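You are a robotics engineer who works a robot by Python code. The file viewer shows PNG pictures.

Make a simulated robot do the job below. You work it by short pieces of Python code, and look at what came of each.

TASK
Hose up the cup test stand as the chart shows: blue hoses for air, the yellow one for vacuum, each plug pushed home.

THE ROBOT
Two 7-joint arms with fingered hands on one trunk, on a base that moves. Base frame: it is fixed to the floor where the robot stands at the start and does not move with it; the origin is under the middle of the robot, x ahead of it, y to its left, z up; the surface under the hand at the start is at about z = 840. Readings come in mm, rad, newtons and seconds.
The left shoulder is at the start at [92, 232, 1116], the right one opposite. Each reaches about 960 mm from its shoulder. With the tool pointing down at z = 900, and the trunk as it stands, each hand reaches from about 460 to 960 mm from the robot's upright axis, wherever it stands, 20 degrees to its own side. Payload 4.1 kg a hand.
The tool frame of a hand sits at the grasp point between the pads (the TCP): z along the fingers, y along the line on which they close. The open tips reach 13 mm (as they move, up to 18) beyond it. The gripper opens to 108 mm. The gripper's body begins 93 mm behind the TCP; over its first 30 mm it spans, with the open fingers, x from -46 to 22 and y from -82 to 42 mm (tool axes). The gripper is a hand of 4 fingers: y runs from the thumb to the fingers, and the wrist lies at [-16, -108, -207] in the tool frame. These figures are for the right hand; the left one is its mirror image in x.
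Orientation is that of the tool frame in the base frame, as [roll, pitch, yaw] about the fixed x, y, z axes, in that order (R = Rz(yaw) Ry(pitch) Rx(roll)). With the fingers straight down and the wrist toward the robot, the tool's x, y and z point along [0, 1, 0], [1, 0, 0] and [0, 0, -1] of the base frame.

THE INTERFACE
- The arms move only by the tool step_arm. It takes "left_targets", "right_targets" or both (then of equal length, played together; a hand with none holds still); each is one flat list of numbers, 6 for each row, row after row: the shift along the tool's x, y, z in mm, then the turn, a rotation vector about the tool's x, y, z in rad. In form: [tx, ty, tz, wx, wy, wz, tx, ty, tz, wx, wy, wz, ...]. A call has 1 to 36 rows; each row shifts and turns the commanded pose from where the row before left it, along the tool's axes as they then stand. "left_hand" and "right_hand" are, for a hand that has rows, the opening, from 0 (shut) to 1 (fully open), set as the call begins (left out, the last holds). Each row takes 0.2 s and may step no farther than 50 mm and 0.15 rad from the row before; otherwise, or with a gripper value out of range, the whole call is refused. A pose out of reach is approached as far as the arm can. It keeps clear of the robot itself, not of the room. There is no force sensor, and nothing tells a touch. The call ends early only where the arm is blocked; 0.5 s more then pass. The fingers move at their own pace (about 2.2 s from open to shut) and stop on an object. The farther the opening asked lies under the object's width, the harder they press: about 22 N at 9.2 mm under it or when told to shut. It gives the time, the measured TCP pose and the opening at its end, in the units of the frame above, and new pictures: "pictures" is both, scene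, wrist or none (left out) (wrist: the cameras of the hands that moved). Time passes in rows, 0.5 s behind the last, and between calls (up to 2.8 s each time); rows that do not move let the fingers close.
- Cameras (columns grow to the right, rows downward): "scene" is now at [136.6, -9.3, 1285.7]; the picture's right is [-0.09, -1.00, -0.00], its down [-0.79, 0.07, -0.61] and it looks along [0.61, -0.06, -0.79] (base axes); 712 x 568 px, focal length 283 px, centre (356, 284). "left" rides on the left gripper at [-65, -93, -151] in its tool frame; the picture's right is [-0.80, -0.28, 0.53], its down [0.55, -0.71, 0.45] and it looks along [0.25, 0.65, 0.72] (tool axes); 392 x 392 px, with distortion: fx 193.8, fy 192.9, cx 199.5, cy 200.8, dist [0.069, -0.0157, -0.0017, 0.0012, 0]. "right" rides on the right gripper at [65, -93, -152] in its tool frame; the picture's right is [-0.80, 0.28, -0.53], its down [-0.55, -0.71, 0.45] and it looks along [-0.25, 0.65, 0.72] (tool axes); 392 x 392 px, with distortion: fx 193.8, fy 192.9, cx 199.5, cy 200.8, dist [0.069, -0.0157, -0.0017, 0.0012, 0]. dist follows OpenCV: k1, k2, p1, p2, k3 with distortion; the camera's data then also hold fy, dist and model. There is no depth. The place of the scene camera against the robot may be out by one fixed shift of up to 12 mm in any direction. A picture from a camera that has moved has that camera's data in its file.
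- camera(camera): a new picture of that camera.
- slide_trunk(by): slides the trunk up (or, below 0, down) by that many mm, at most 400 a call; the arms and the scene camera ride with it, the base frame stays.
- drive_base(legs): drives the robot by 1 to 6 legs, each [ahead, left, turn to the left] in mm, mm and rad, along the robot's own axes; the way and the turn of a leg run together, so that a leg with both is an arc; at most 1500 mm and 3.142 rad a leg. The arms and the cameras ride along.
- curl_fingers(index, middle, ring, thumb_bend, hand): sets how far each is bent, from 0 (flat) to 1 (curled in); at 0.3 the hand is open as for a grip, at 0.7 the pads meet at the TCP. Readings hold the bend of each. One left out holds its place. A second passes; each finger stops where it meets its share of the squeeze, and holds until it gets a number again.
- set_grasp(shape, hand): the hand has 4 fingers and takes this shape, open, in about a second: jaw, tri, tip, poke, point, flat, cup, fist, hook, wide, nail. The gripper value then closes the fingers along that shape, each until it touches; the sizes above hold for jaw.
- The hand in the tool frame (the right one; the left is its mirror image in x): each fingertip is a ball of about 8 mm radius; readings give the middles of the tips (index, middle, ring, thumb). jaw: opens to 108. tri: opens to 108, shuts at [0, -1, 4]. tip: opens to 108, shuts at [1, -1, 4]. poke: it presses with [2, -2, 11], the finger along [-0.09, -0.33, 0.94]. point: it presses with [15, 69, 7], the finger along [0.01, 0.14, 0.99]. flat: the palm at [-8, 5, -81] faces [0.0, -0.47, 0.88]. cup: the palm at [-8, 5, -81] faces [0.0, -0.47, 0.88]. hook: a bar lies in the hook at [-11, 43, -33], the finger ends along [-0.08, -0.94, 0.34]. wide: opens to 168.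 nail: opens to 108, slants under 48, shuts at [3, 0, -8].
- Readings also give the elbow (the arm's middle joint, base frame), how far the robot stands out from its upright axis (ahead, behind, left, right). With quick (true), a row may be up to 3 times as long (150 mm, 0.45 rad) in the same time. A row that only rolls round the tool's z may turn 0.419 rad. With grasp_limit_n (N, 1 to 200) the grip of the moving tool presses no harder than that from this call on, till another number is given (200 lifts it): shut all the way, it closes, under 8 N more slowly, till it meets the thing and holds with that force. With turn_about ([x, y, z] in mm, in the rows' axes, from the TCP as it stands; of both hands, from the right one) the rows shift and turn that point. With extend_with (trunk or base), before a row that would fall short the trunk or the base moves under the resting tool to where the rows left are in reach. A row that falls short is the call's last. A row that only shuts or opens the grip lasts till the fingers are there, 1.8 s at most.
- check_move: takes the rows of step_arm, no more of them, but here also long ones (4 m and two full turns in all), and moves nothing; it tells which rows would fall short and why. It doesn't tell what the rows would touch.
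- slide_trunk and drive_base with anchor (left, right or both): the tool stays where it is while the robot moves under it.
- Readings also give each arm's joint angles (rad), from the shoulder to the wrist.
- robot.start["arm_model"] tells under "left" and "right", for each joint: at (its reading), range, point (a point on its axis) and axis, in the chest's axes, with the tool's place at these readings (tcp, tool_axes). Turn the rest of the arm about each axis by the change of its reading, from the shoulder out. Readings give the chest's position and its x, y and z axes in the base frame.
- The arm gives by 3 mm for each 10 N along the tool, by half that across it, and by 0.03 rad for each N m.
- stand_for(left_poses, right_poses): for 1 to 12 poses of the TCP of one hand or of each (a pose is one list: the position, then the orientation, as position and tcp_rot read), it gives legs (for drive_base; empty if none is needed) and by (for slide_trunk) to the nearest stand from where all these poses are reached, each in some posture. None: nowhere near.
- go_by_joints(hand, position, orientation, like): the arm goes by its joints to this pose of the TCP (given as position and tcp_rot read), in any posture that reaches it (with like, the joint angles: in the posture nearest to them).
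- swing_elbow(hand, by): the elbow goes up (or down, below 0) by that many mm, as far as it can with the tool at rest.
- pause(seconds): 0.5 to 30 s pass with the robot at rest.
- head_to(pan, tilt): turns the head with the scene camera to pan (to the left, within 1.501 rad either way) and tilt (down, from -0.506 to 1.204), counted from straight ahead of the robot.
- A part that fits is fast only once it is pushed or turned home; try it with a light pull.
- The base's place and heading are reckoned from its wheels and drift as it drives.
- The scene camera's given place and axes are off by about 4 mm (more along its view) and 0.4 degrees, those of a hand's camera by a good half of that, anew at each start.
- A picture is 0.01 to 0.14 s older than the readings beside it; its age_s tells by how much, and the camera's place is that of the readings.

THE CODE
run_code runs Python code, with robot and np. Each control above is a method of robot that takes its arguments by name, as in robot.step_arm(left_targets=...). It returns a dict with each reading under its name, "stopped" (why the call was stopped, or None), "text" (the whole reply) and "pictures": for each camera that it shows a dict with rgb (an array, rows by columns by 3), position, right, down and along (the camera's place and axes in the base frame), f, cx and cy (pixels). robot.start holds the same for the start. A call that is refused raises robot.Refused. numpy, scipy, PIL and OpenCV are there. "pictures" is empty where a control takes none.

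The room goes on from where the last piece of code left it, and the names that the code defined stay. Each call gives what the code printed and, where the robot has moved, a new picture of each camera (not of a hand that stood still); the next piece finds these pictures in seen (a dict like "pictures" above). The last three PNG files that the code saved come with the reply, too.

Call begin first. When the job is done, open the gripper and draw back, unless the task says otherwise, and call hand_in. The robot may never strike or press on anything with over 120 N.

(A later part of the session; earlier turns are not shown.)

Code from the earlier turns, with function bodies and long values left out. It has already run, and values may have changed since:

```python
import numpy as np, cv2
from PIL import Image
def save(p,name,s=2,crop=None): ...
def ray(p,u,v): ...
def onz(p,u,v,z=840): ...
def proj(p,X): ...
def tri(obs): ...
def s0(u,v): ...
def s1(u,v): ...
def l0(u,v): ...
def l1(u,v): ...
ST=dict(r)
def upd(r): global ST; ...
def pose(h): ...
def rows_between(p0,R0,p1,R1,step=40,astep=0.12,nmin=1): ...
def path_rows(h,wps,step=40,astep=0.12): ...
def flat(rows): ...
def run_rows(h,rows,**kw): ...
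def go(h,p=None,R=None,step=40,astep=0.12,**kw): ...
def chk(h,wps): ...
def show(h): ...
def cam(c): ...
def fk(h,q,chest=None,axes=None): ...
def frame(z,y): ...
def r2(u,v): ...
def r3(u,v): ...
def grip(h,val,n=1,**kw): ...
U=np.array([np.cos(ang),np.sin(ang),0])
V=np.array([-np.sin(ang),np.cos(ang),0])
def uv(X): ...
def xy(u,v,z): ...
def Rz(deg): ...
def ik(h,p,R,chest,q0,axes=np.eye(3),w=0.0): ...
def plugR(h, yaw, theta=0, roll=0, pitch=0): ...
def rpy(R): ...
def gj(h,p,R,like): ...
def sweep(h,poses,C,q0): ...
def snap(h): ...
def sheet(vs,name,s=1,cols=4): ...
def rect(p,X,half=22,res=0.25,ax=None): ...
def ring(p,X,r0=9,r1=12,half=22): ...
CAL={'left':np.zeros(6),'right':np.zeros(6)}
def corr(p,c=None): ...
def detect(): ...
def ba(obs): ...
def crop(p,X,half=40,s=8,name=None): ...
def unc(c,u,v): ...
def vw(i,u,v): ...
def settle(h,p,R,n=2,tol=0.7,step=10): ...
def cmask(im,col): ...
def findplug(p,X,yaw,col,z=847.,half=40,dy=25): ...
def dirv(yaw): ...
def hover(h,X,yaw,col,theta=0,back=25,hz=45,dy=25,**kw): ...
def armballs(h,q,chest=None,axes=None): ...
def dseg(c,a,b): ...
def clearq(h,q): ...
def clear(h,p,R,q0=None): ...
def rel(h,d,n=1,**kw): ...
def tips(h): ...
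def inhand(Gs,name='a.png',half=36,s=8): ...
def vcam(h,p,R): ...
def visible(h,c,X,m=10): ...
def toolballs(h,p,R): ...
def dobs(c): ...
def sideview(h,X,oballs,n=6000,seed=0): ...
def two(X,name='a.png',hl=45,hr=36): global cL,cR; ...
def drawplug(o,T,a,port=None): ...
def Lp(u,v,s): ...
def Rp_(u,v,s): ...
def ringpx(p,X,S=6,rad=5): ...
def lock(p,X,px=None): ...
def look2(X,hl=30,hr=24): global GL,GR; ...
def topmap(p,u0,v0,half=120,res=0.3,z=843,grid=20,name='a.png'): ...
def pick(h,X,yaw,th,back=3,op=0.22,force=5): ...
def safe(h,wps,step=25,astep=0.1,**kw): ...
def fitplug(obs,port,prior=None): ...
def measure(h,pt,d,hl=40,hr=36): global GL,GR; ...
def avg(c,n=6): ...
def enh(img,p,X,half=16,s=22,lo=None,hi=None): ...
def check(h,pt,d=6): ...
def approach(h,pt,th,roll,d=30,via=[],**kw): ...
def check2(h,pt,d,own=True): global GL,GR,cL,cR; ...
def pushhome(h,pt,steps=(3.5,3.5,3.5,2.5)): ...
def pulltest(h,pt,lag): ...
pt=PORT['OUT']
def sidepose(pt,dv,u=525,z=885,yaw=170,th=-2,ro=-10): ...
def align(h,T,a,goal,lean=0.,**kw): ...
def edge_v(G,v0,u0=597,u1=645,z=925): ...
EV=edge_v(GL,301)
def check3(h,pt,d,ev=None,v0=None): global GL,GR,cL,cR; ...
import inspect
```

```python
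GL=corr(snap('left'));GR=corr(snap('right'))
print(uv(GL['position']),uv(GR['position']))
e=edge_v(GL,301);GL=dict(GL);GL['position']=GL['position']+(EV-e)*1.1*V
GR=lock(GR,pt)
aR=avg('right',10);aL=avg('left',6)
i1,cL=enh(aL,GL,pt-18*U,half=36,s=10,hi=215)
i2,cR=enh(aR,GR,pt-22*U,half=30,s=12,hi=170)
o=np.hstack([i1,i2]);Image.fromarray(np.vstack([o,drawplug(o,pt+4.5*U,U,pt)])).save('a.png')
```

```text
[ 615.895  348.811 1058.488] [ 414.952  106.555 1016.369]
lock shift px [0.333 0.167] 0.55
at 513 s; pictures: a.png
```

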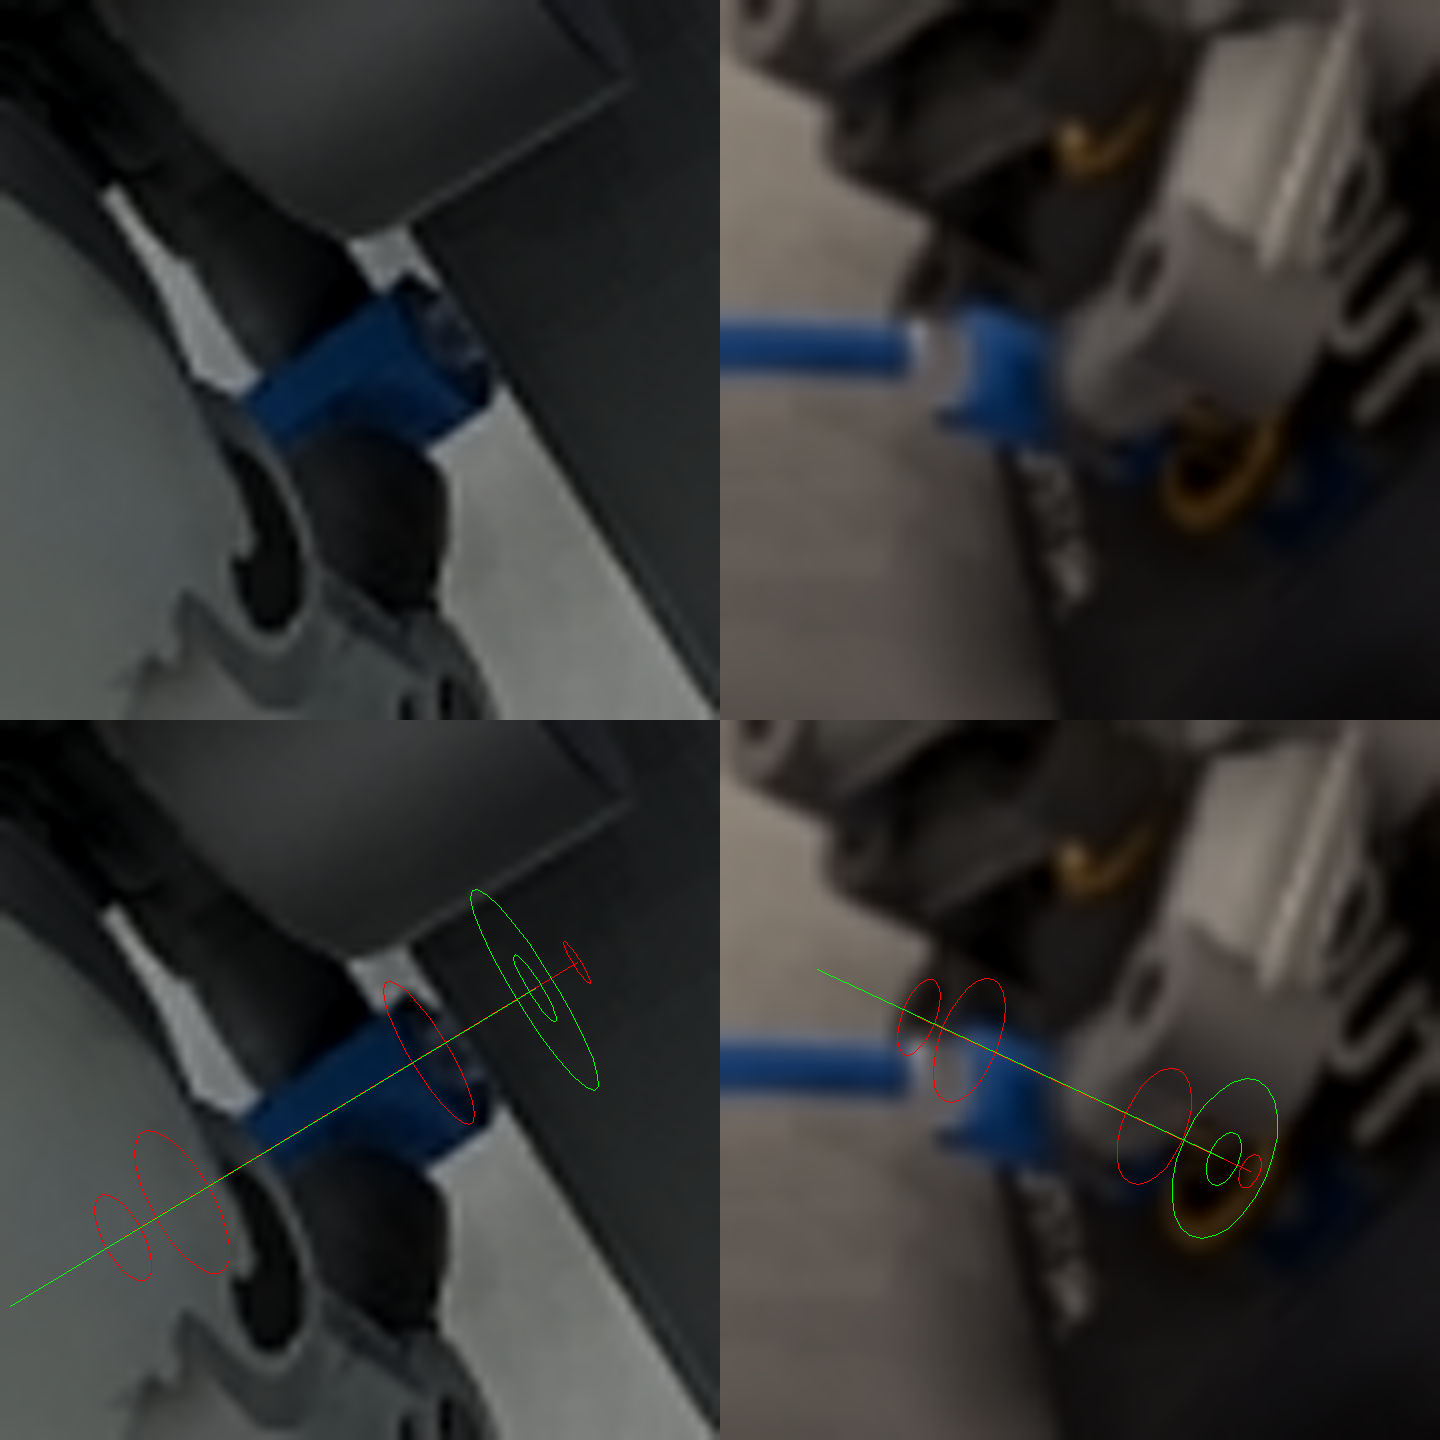

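```python
def look3(h,pt,dep,ev=None,v0=None,name='a.png'):
    global GL,GR,cL,cR
    o_='left' if h=='right' else 'right'
    GL=corr(snap(h));GR=corr(snap(o_))
    if ev is not None:
        e=edge_v(GL,v0);GL=dict(GL);GL['position']=GL['position']+(ev-e)*1.1*V
    GR=lock(GR,pt)
    i1,cL=enh(avg(h,4),GL,pt-18*U,half=36,s=10,hi=215)
    i2,cR=enh(avg(o_,6),GR,pt-22*U,half=30,s=12,hi=130)
    o=np.hstack([i1,i2]);d=drawplug(o,pt+dep*U,U,pt);Image.fromarray(d).save(name);return o,d
rel('left',xy(0,1.3,2.0),n=3);o1,d1=look3('left',pt,4.5,EV,301);print(uv(pose('left')[0]),ST['left_finger_gap'])
rel('left',xy(0,1.0,1.6),n=3);o2,d2=look3('left',pt,4.5,EV,301);print(uv(pose('left')[0]),ST['left_finger_gap'])
Image.fromarray(np.vstack([d1,d2])).save('a.png')
```

```text
lock shift px [0.333 0.333] 0.59
[559.069 324.933 878.9  ] 7.0
lock shift px [0.333 0.5  ] 0.62
[557.091 325.229 881.3  ] 7.6
at 515 s; pictures: scene, left, a.png
```

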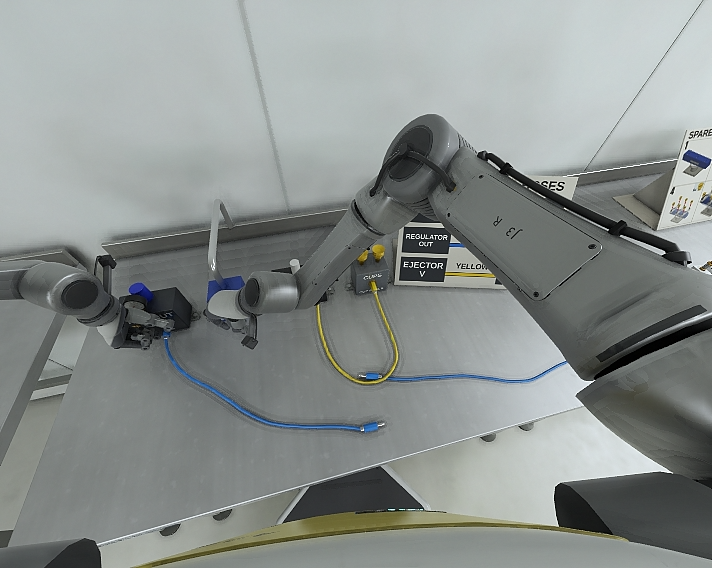

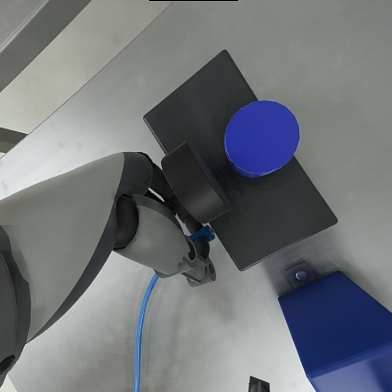

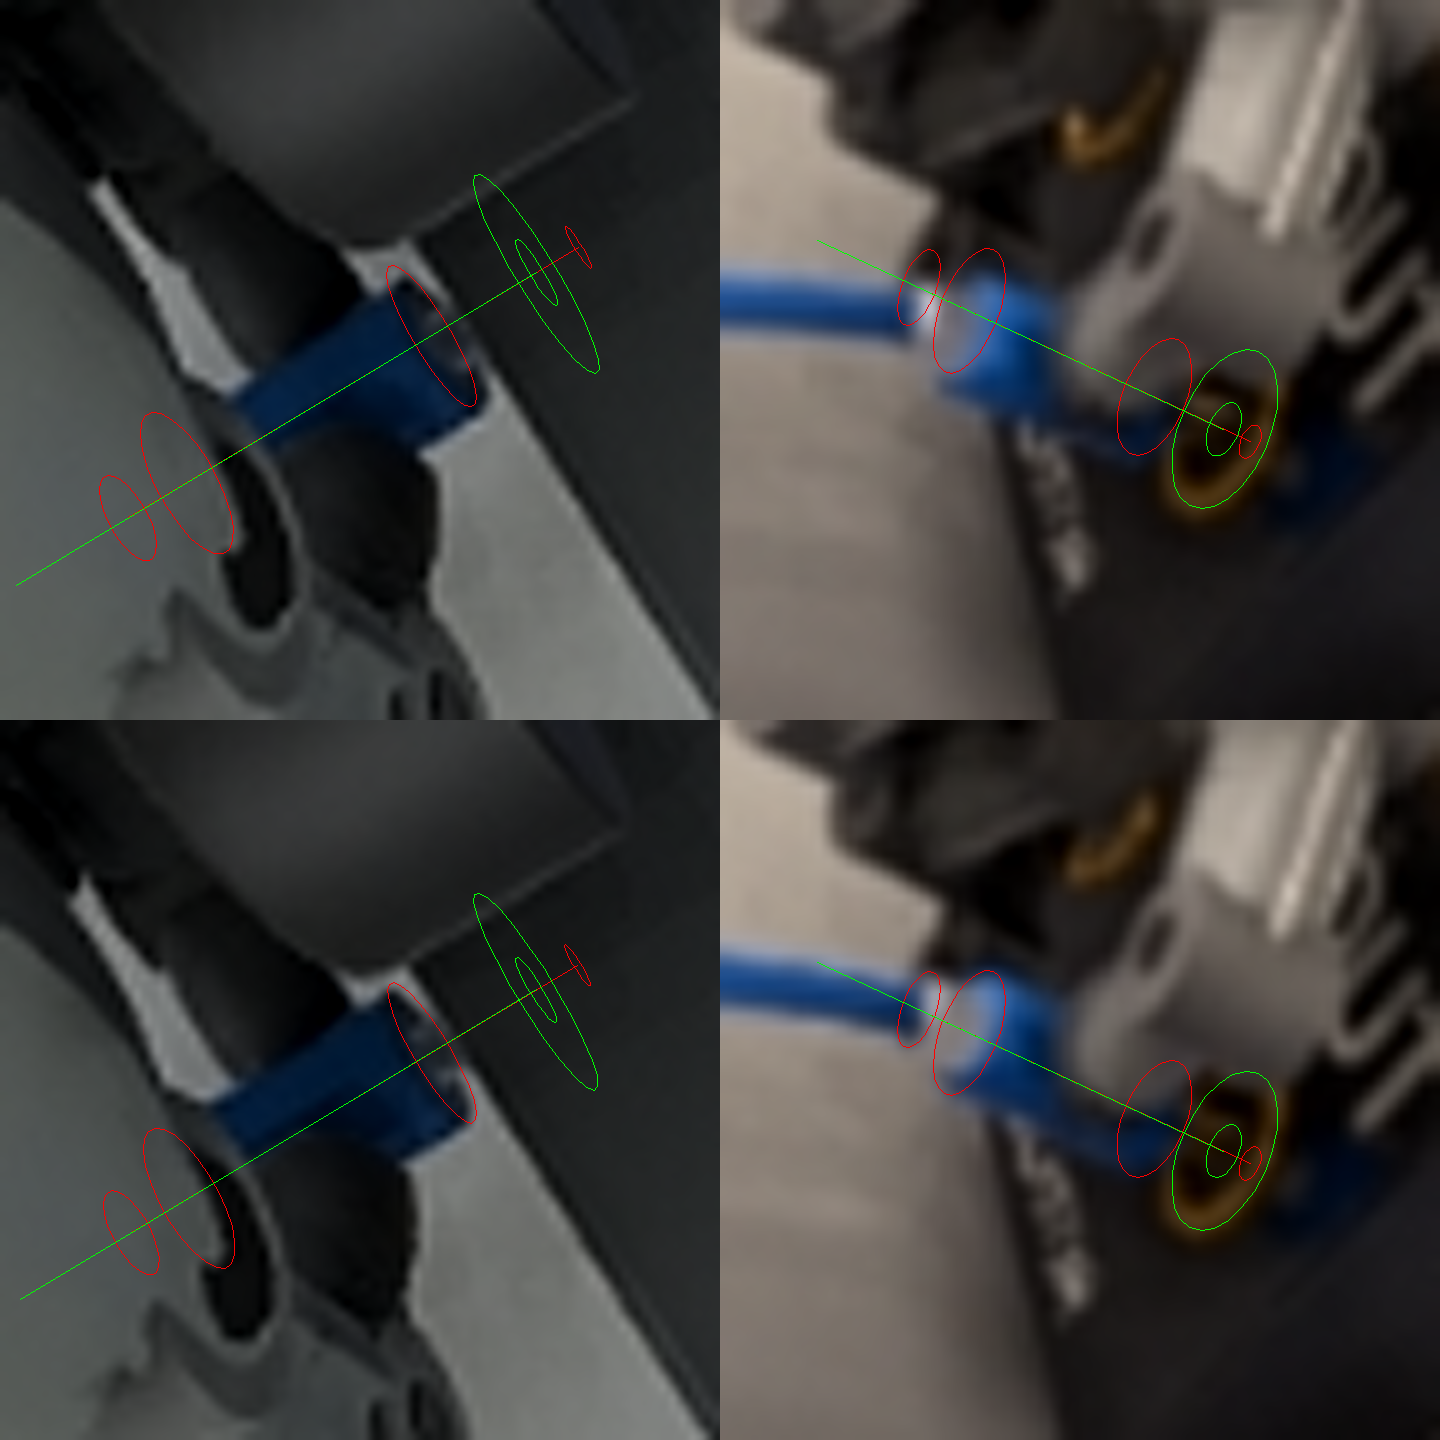

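```python
rel('left',xy(3.5,0,0),n=4);o1,d1=look3('left',pt,7,EV,301);print(uv(pose('left')[0]),ST['left_finger_gap'],tips('left'),clearq('left',ST['left_joint angles']))
Image.fromarray(np.vstack([o1,d1])).save('a.png')
```

```text
lock shift px [0.167 0.333] 0.59
[560.596 327.031 880.7  ] 5.9 [560.596 327.031 880.7  ] gap 5.9 idx [-2.8, 9.2, -8.0] mid [8.9, -2.6, -63.2] th [-1.5, -10.5, -9.3] [(8, 'palm', 'gauge'), (9, 'palm', 'reg'), (11, 'palm', 'gauge')]
at 516 s; pictures: scene, a.png
```

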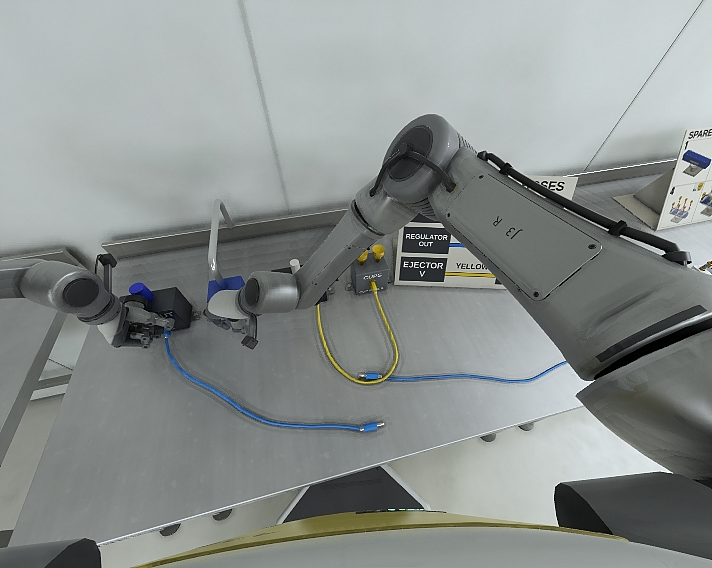

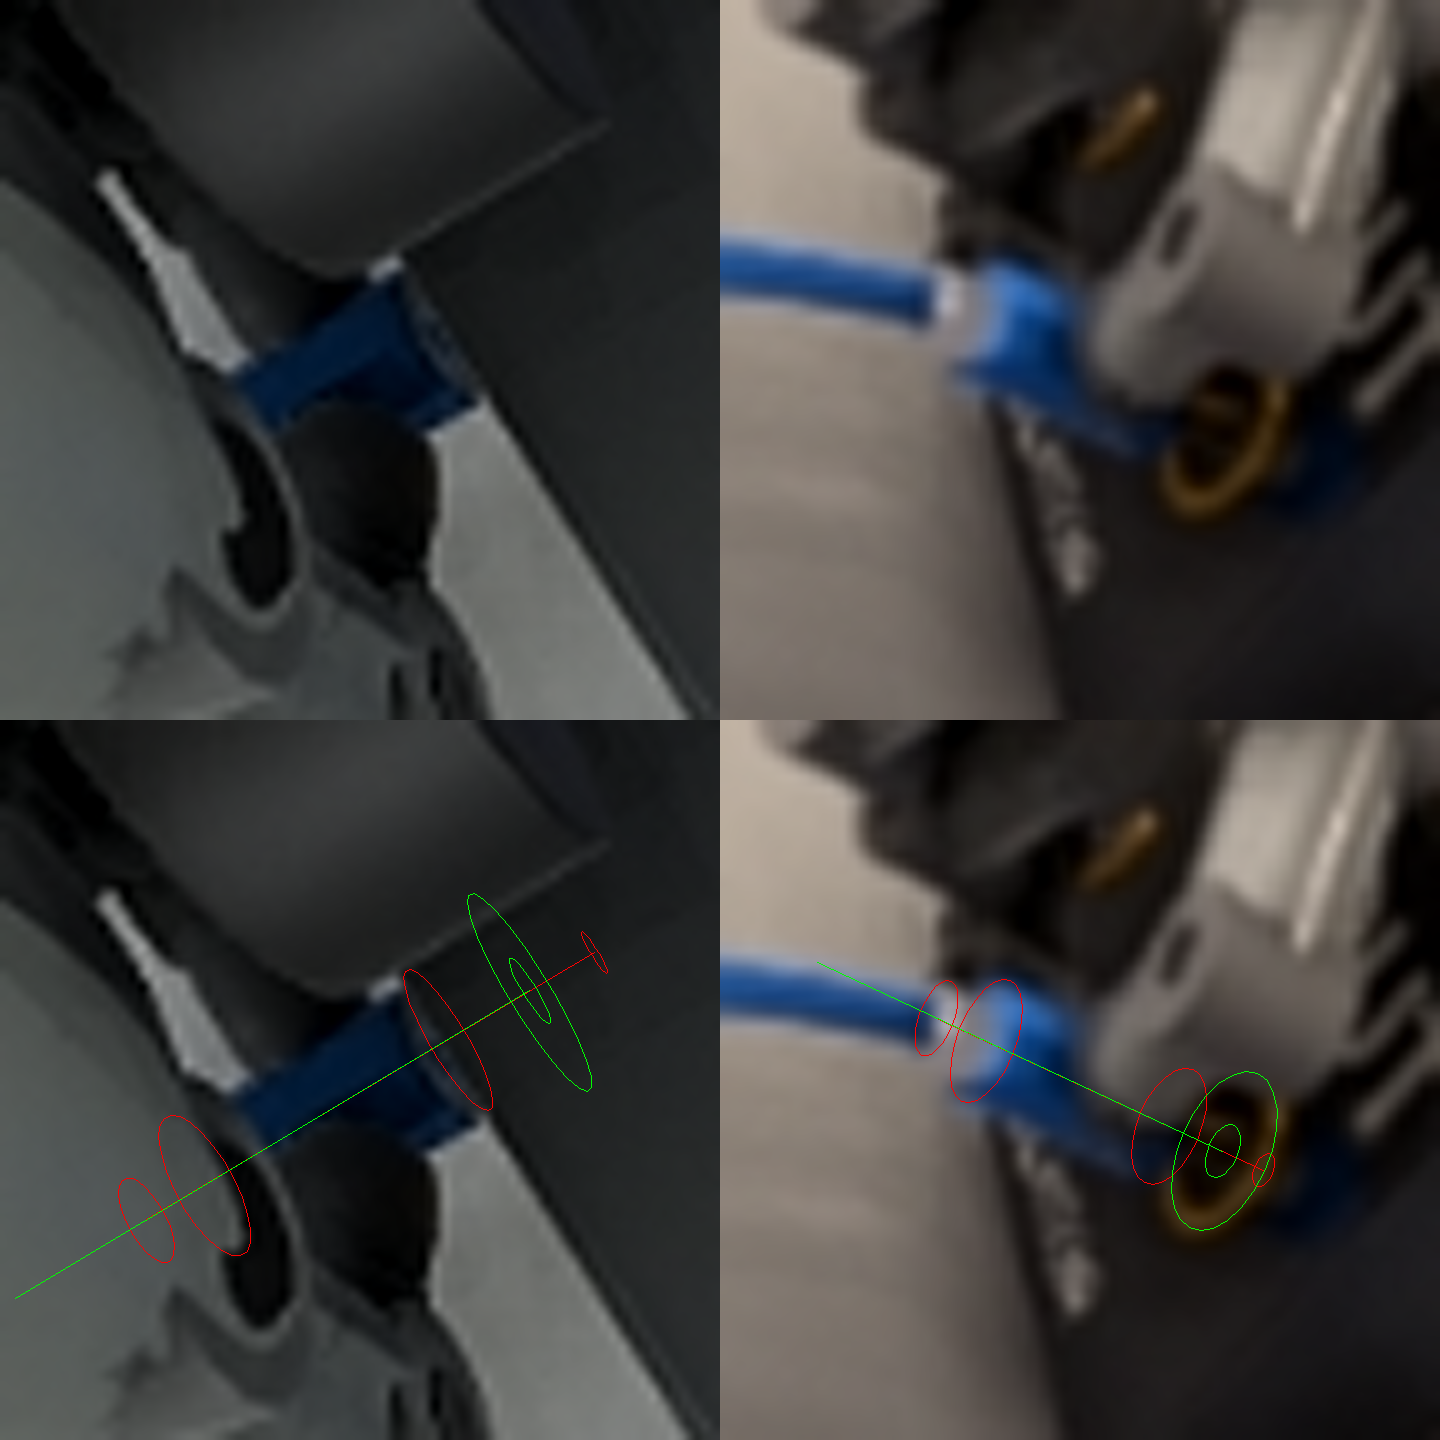

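```python
rel('left',xy(3.5,-0.5,-0.7),n=3);o1,d1=look3('left',pt,10,EV,301);print(tips('left'),clearq('left',ST['left_joint angles']))
Image.fromarray(np.vstack([o1,d1])).save('a.png')
```

```text
lock shift px [-0.333  0.333] 0.52
[564.953 325.065 880.6  ] gap 5.6 idx [-2.8, 9.2, -8.0] mid [8.9, -2.6, -63.2] th [-1.5, -10.5, -9.3] [(4, 'palm', 'gauge'), (5, 'palm', 'reg'), (7, 'palm', 'gauge')]
at 517 s; pictures: scene, left, a.png
```

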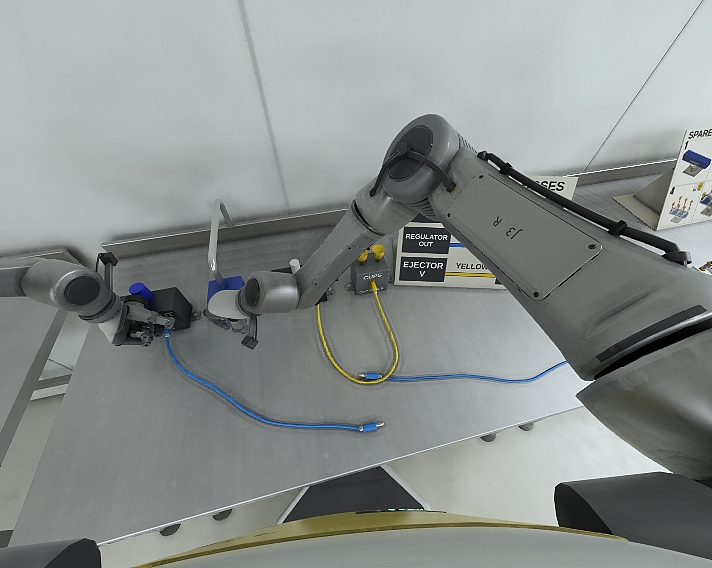

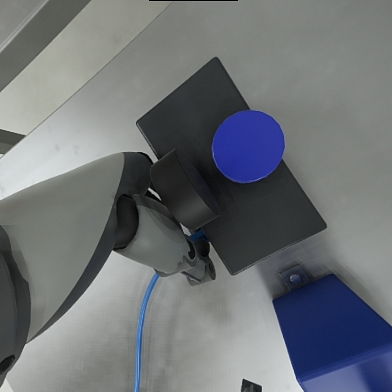

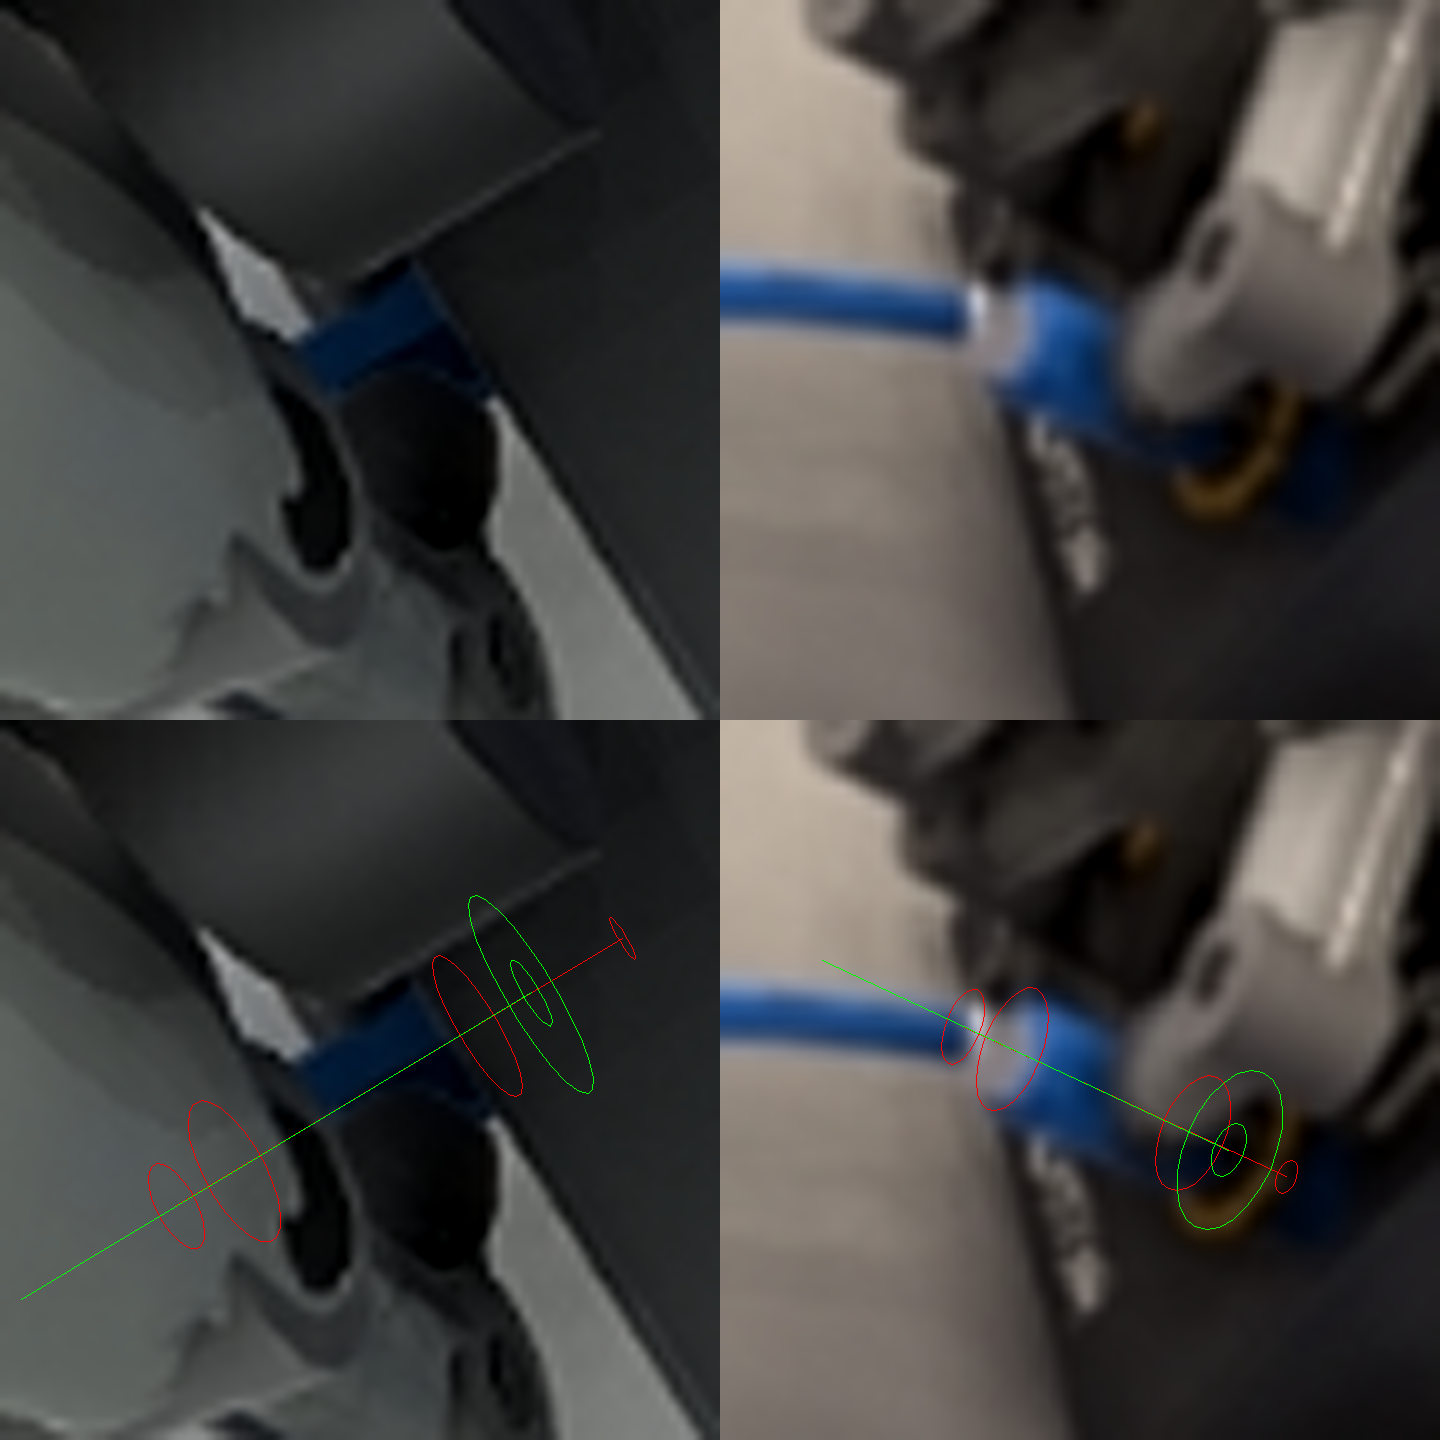

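```python
rel('left',xy(1.5,0,-0.4),n=2);o0,d0=look3('left',pt,12,EV,301);print(tips('left'))
grip('left',0.21,n=2);rel('left',xy(-22,-0.3,-1.0),n=4);upd(robot.pause(seconds=0.5));print(tips('left'))
o1,d1=look3('left',pt,12,EV,301)
Image.fromarray(np.vstack([d0,d1])).save('a.png')
```

```text
lock shift px [-0.333  0.333] 0.53
[565.309 325.416 880.5  ] gap 6.1 idx [-2.8, 9.2, -8.0] mid [8.9, -2.6, -63.2] th [-1.5, -10.5, -9.3]
[544.492 325.494 877.6  ] gap 22.1 idx [-2.1, 19.2, -7.4] mid [9.7, -4.4, -50.8] th [0.5, -18.6, -8.9]
lock shift px [0. 0.] 0.64
at 522 s; pictures: scene, left, a.png
```

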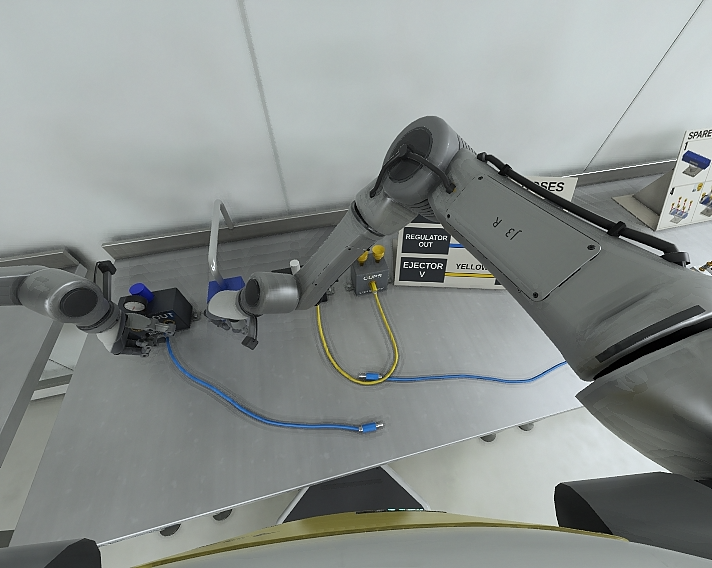

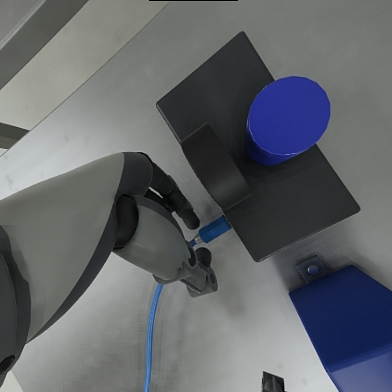

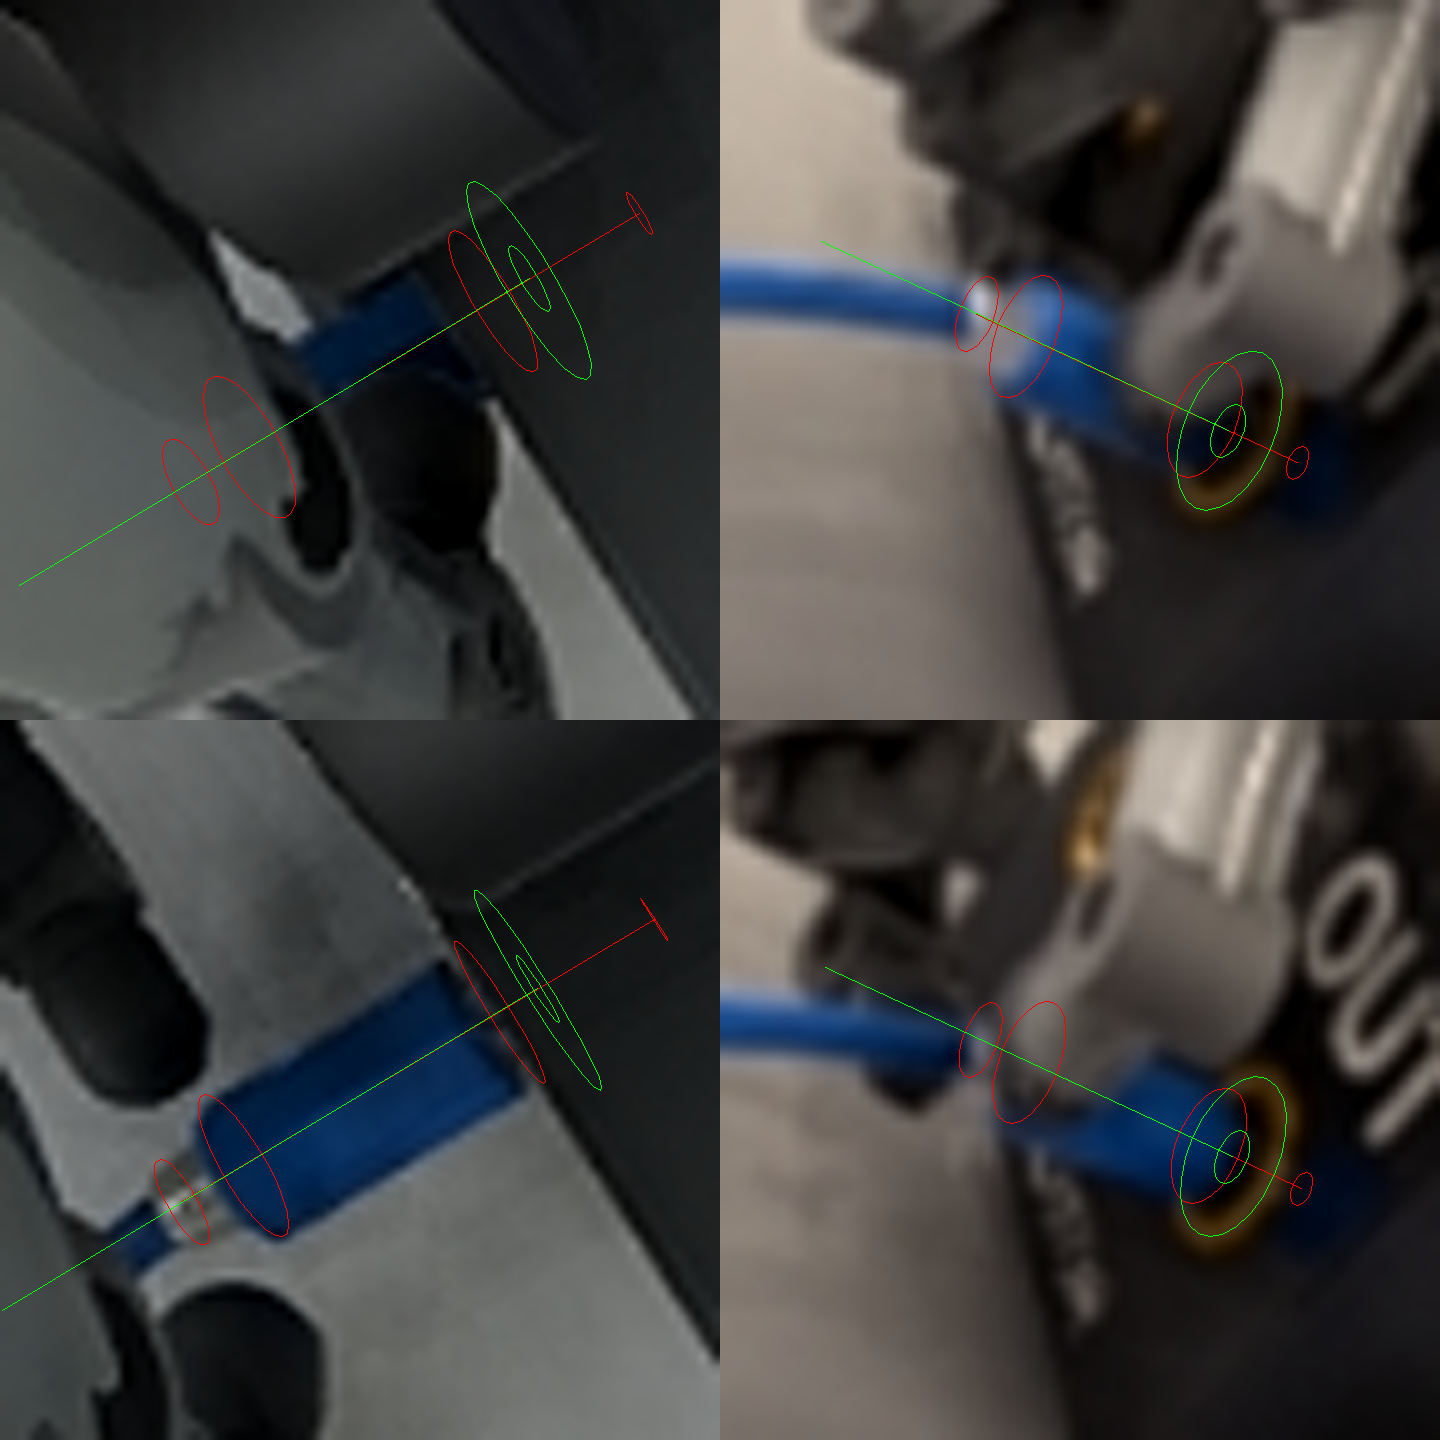

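```python
rel('left',xy(-1.2,0,0),n=1);print(tips('left'))
pushhome('left',pt)
```

```text
[544.101 326.26  880.1  ] gap 22.1 idx [-2.1, 19.2, -7.4] mid [9.7, -4.4, -50.8] th [0.5, -18.6, -8.9]
[543.364 326.067 879.6  ] gap 3.3 idx [-3.0, 9.2, -8.2] mid [9.0, -3.1, -63.4] th [-2.1, -8.9, -8.7]
cmd 3.5 moved 0.6 [543.997 325.568 879.8  ] gap 2.9 idx [-3.0, 9.2, -8.2] mid [9.0, -3.1, -63.4] th [-2.1, -8.9, -8.7]
cmd 7.0 moved 1.1 [544.437 325.806 879.2  ] gap 2.7 idx [-3.0, 9.2, -8.2] mid [9.0, -3.1, -63.4] th [-2.1, -8.9, -8.7]
cmd 10.5 moved 2.3 [545.679 325.317 878.2  ] gap 3.0 idx [-3.0, 9.2, -8.2] mid [9.0, -3.1, -63.4] th [-2.1, -8.9, -8.7]
cmd 13.0 moved 6.5 [549.856 326.209 880.   ] gap 2.6 idx [-3.0, 9.2, -8.2] mid [9.0, -3.1, -63.4] th [-2.1, -8.9, -8.7]
at 528 s; pictures: scene, left, a.png
```

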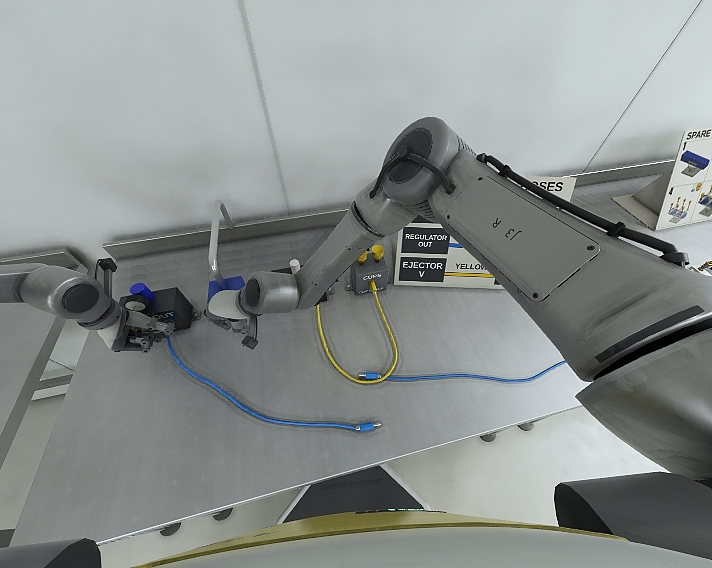

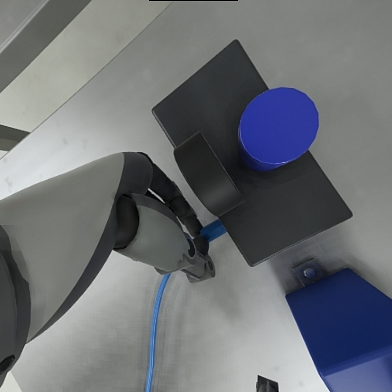

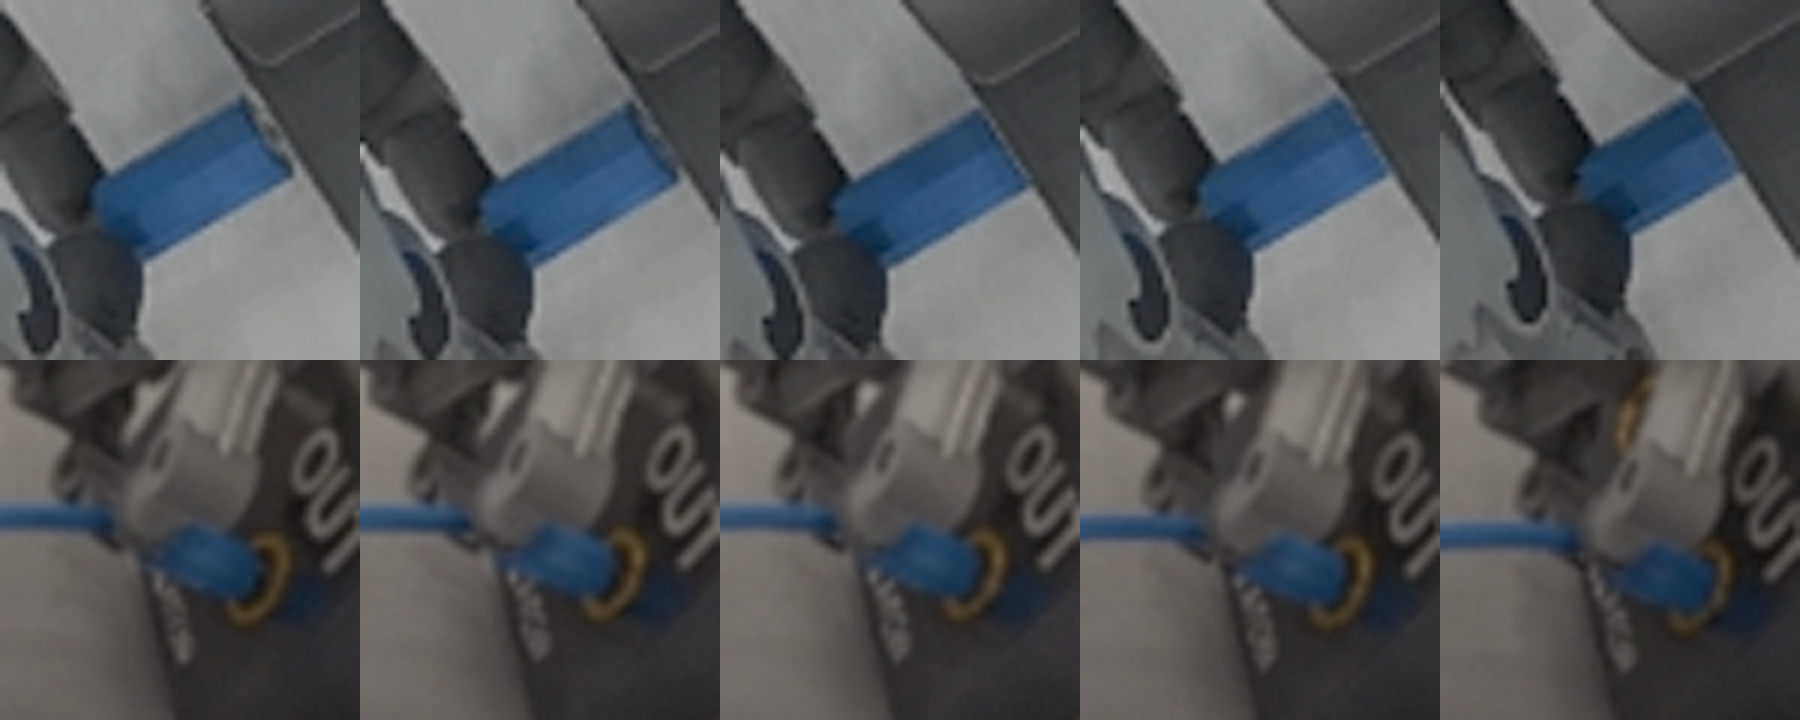

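```python
u0=uv(pose('left')[0])[0]
rel('left',xy(2,0,0),n=2);print(uv(pose('left')[0])[0]-u0,tips('left'))
pulltest('left',pt,8.5)
```

```text
0.11368252744910023 [549.97  326.293 879.8  ] gap 3.1 idx [-3.0, 9.2, -8.2] mid [9.0, -3.1, -63.4] th [-2.1, -8.9, -8.7]
[549.259 325.591 880.6  ] gap 3.4 idx [-4.0, 9.2, -7.3] mid [9.0, -3.1, -63.4] th [-2.1, -8.9, -8.7]
[546.243 325.03  880.1  ] gap 1.5 idx [-4.0, 9.2, -7.3] mid [9.2, -2.9, -60.1] th [-2.1, -8.9, -8.7]
[531.745 324.77  881.1  ] gap 27.1 idx [-2.2, 21.0, -7.9] mid [8.7, -4.6, -50.9] th [-0.1, -22.1, -9.4]
at 535 s; pictures: scene, left, a.png
```

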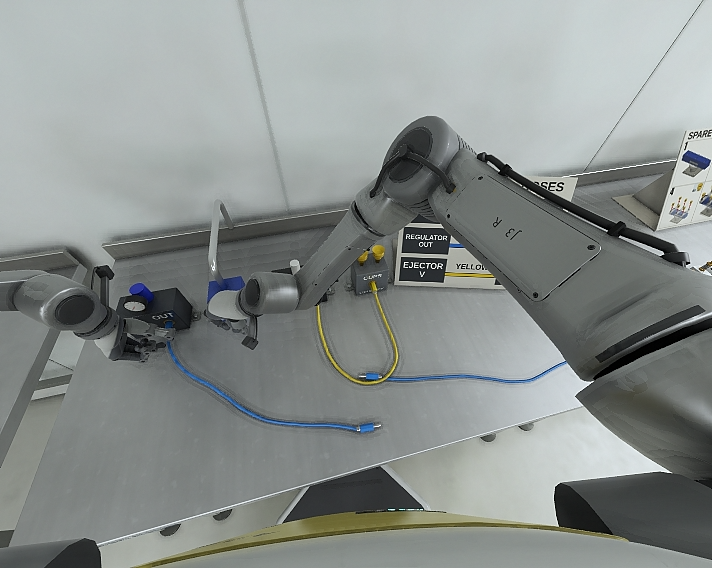

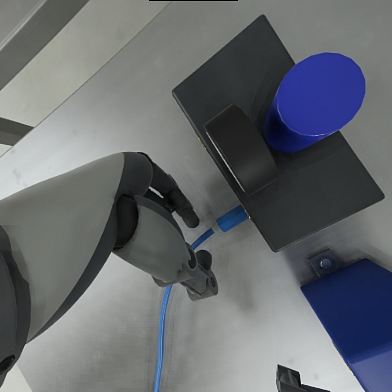

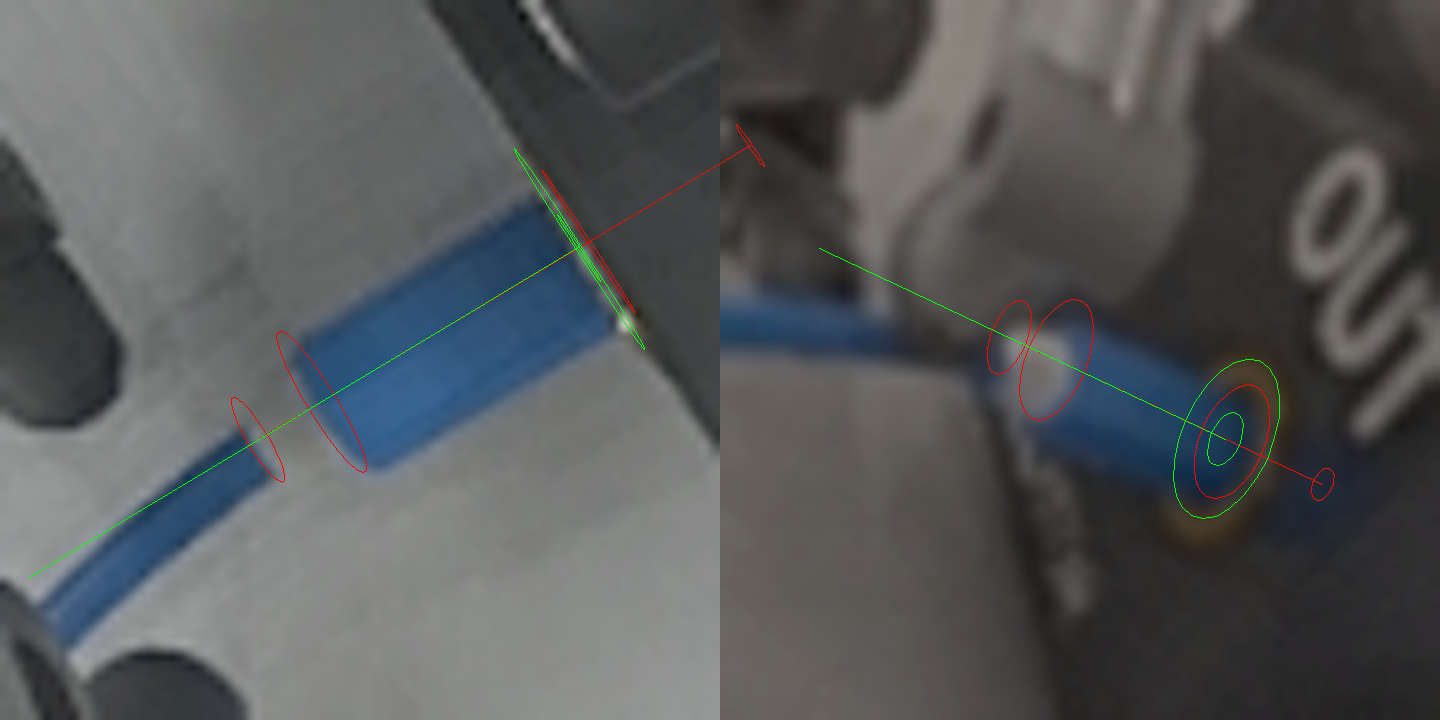

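```python
p,R=pose('left');print(safe('left',[(p-40*R[:,2]-10*U,R),(p-40*R[:,2]-50*U+[0,0,70],R)],step=15))
p,R=pose('right');show('right');print(safe('right',[(p+xy(-30,0,90),R)],step=20))
S=corr(dict(cam('scene'),hand='scene')) if 'scene' in CAL else cam('scene')
print(list(CAL.keys()))
topmap(S,380,80,half=330,res=0.6,grid=50)
```

```text
left [519.735 350.63  909.9  ] [ 1.26  1.57 -1.96  1.8  -1.51  0.71 -0.98] gap 27.1 [(59, 'palm', 'gauge'), (59, 'palm', 'gauge')]
left [479.352 349.688 983.2  ] [ 1.34  1.76 -1.9   2.   -1.53  0.86 -0.96] gap 27.1 [(110, 'palm', 'gauge'), (132, 'palm', 'gauge')]
True
right p [496.9 254.6 885.8] rpy [2.965 0.029 2.792] gap 5.2 q [1.595, 0.106, -2.175, 1.477, -0.216, -0.349, 2.152] elb [462.4, -142.0, 1291.1] chest [4.6, 3.1, 1306.7]
right [499.667 179.82  974.4  ] [ 1.85  0.18 -2.16  1.75 -0.11 -0.43  2.22] gap 5.2 [(95, 'palm', 'pipe1'), (95, 'palm', 'pipe2')]
True
['left', 'right']
at 540 s; pictures: scene, right, left, a.png
```

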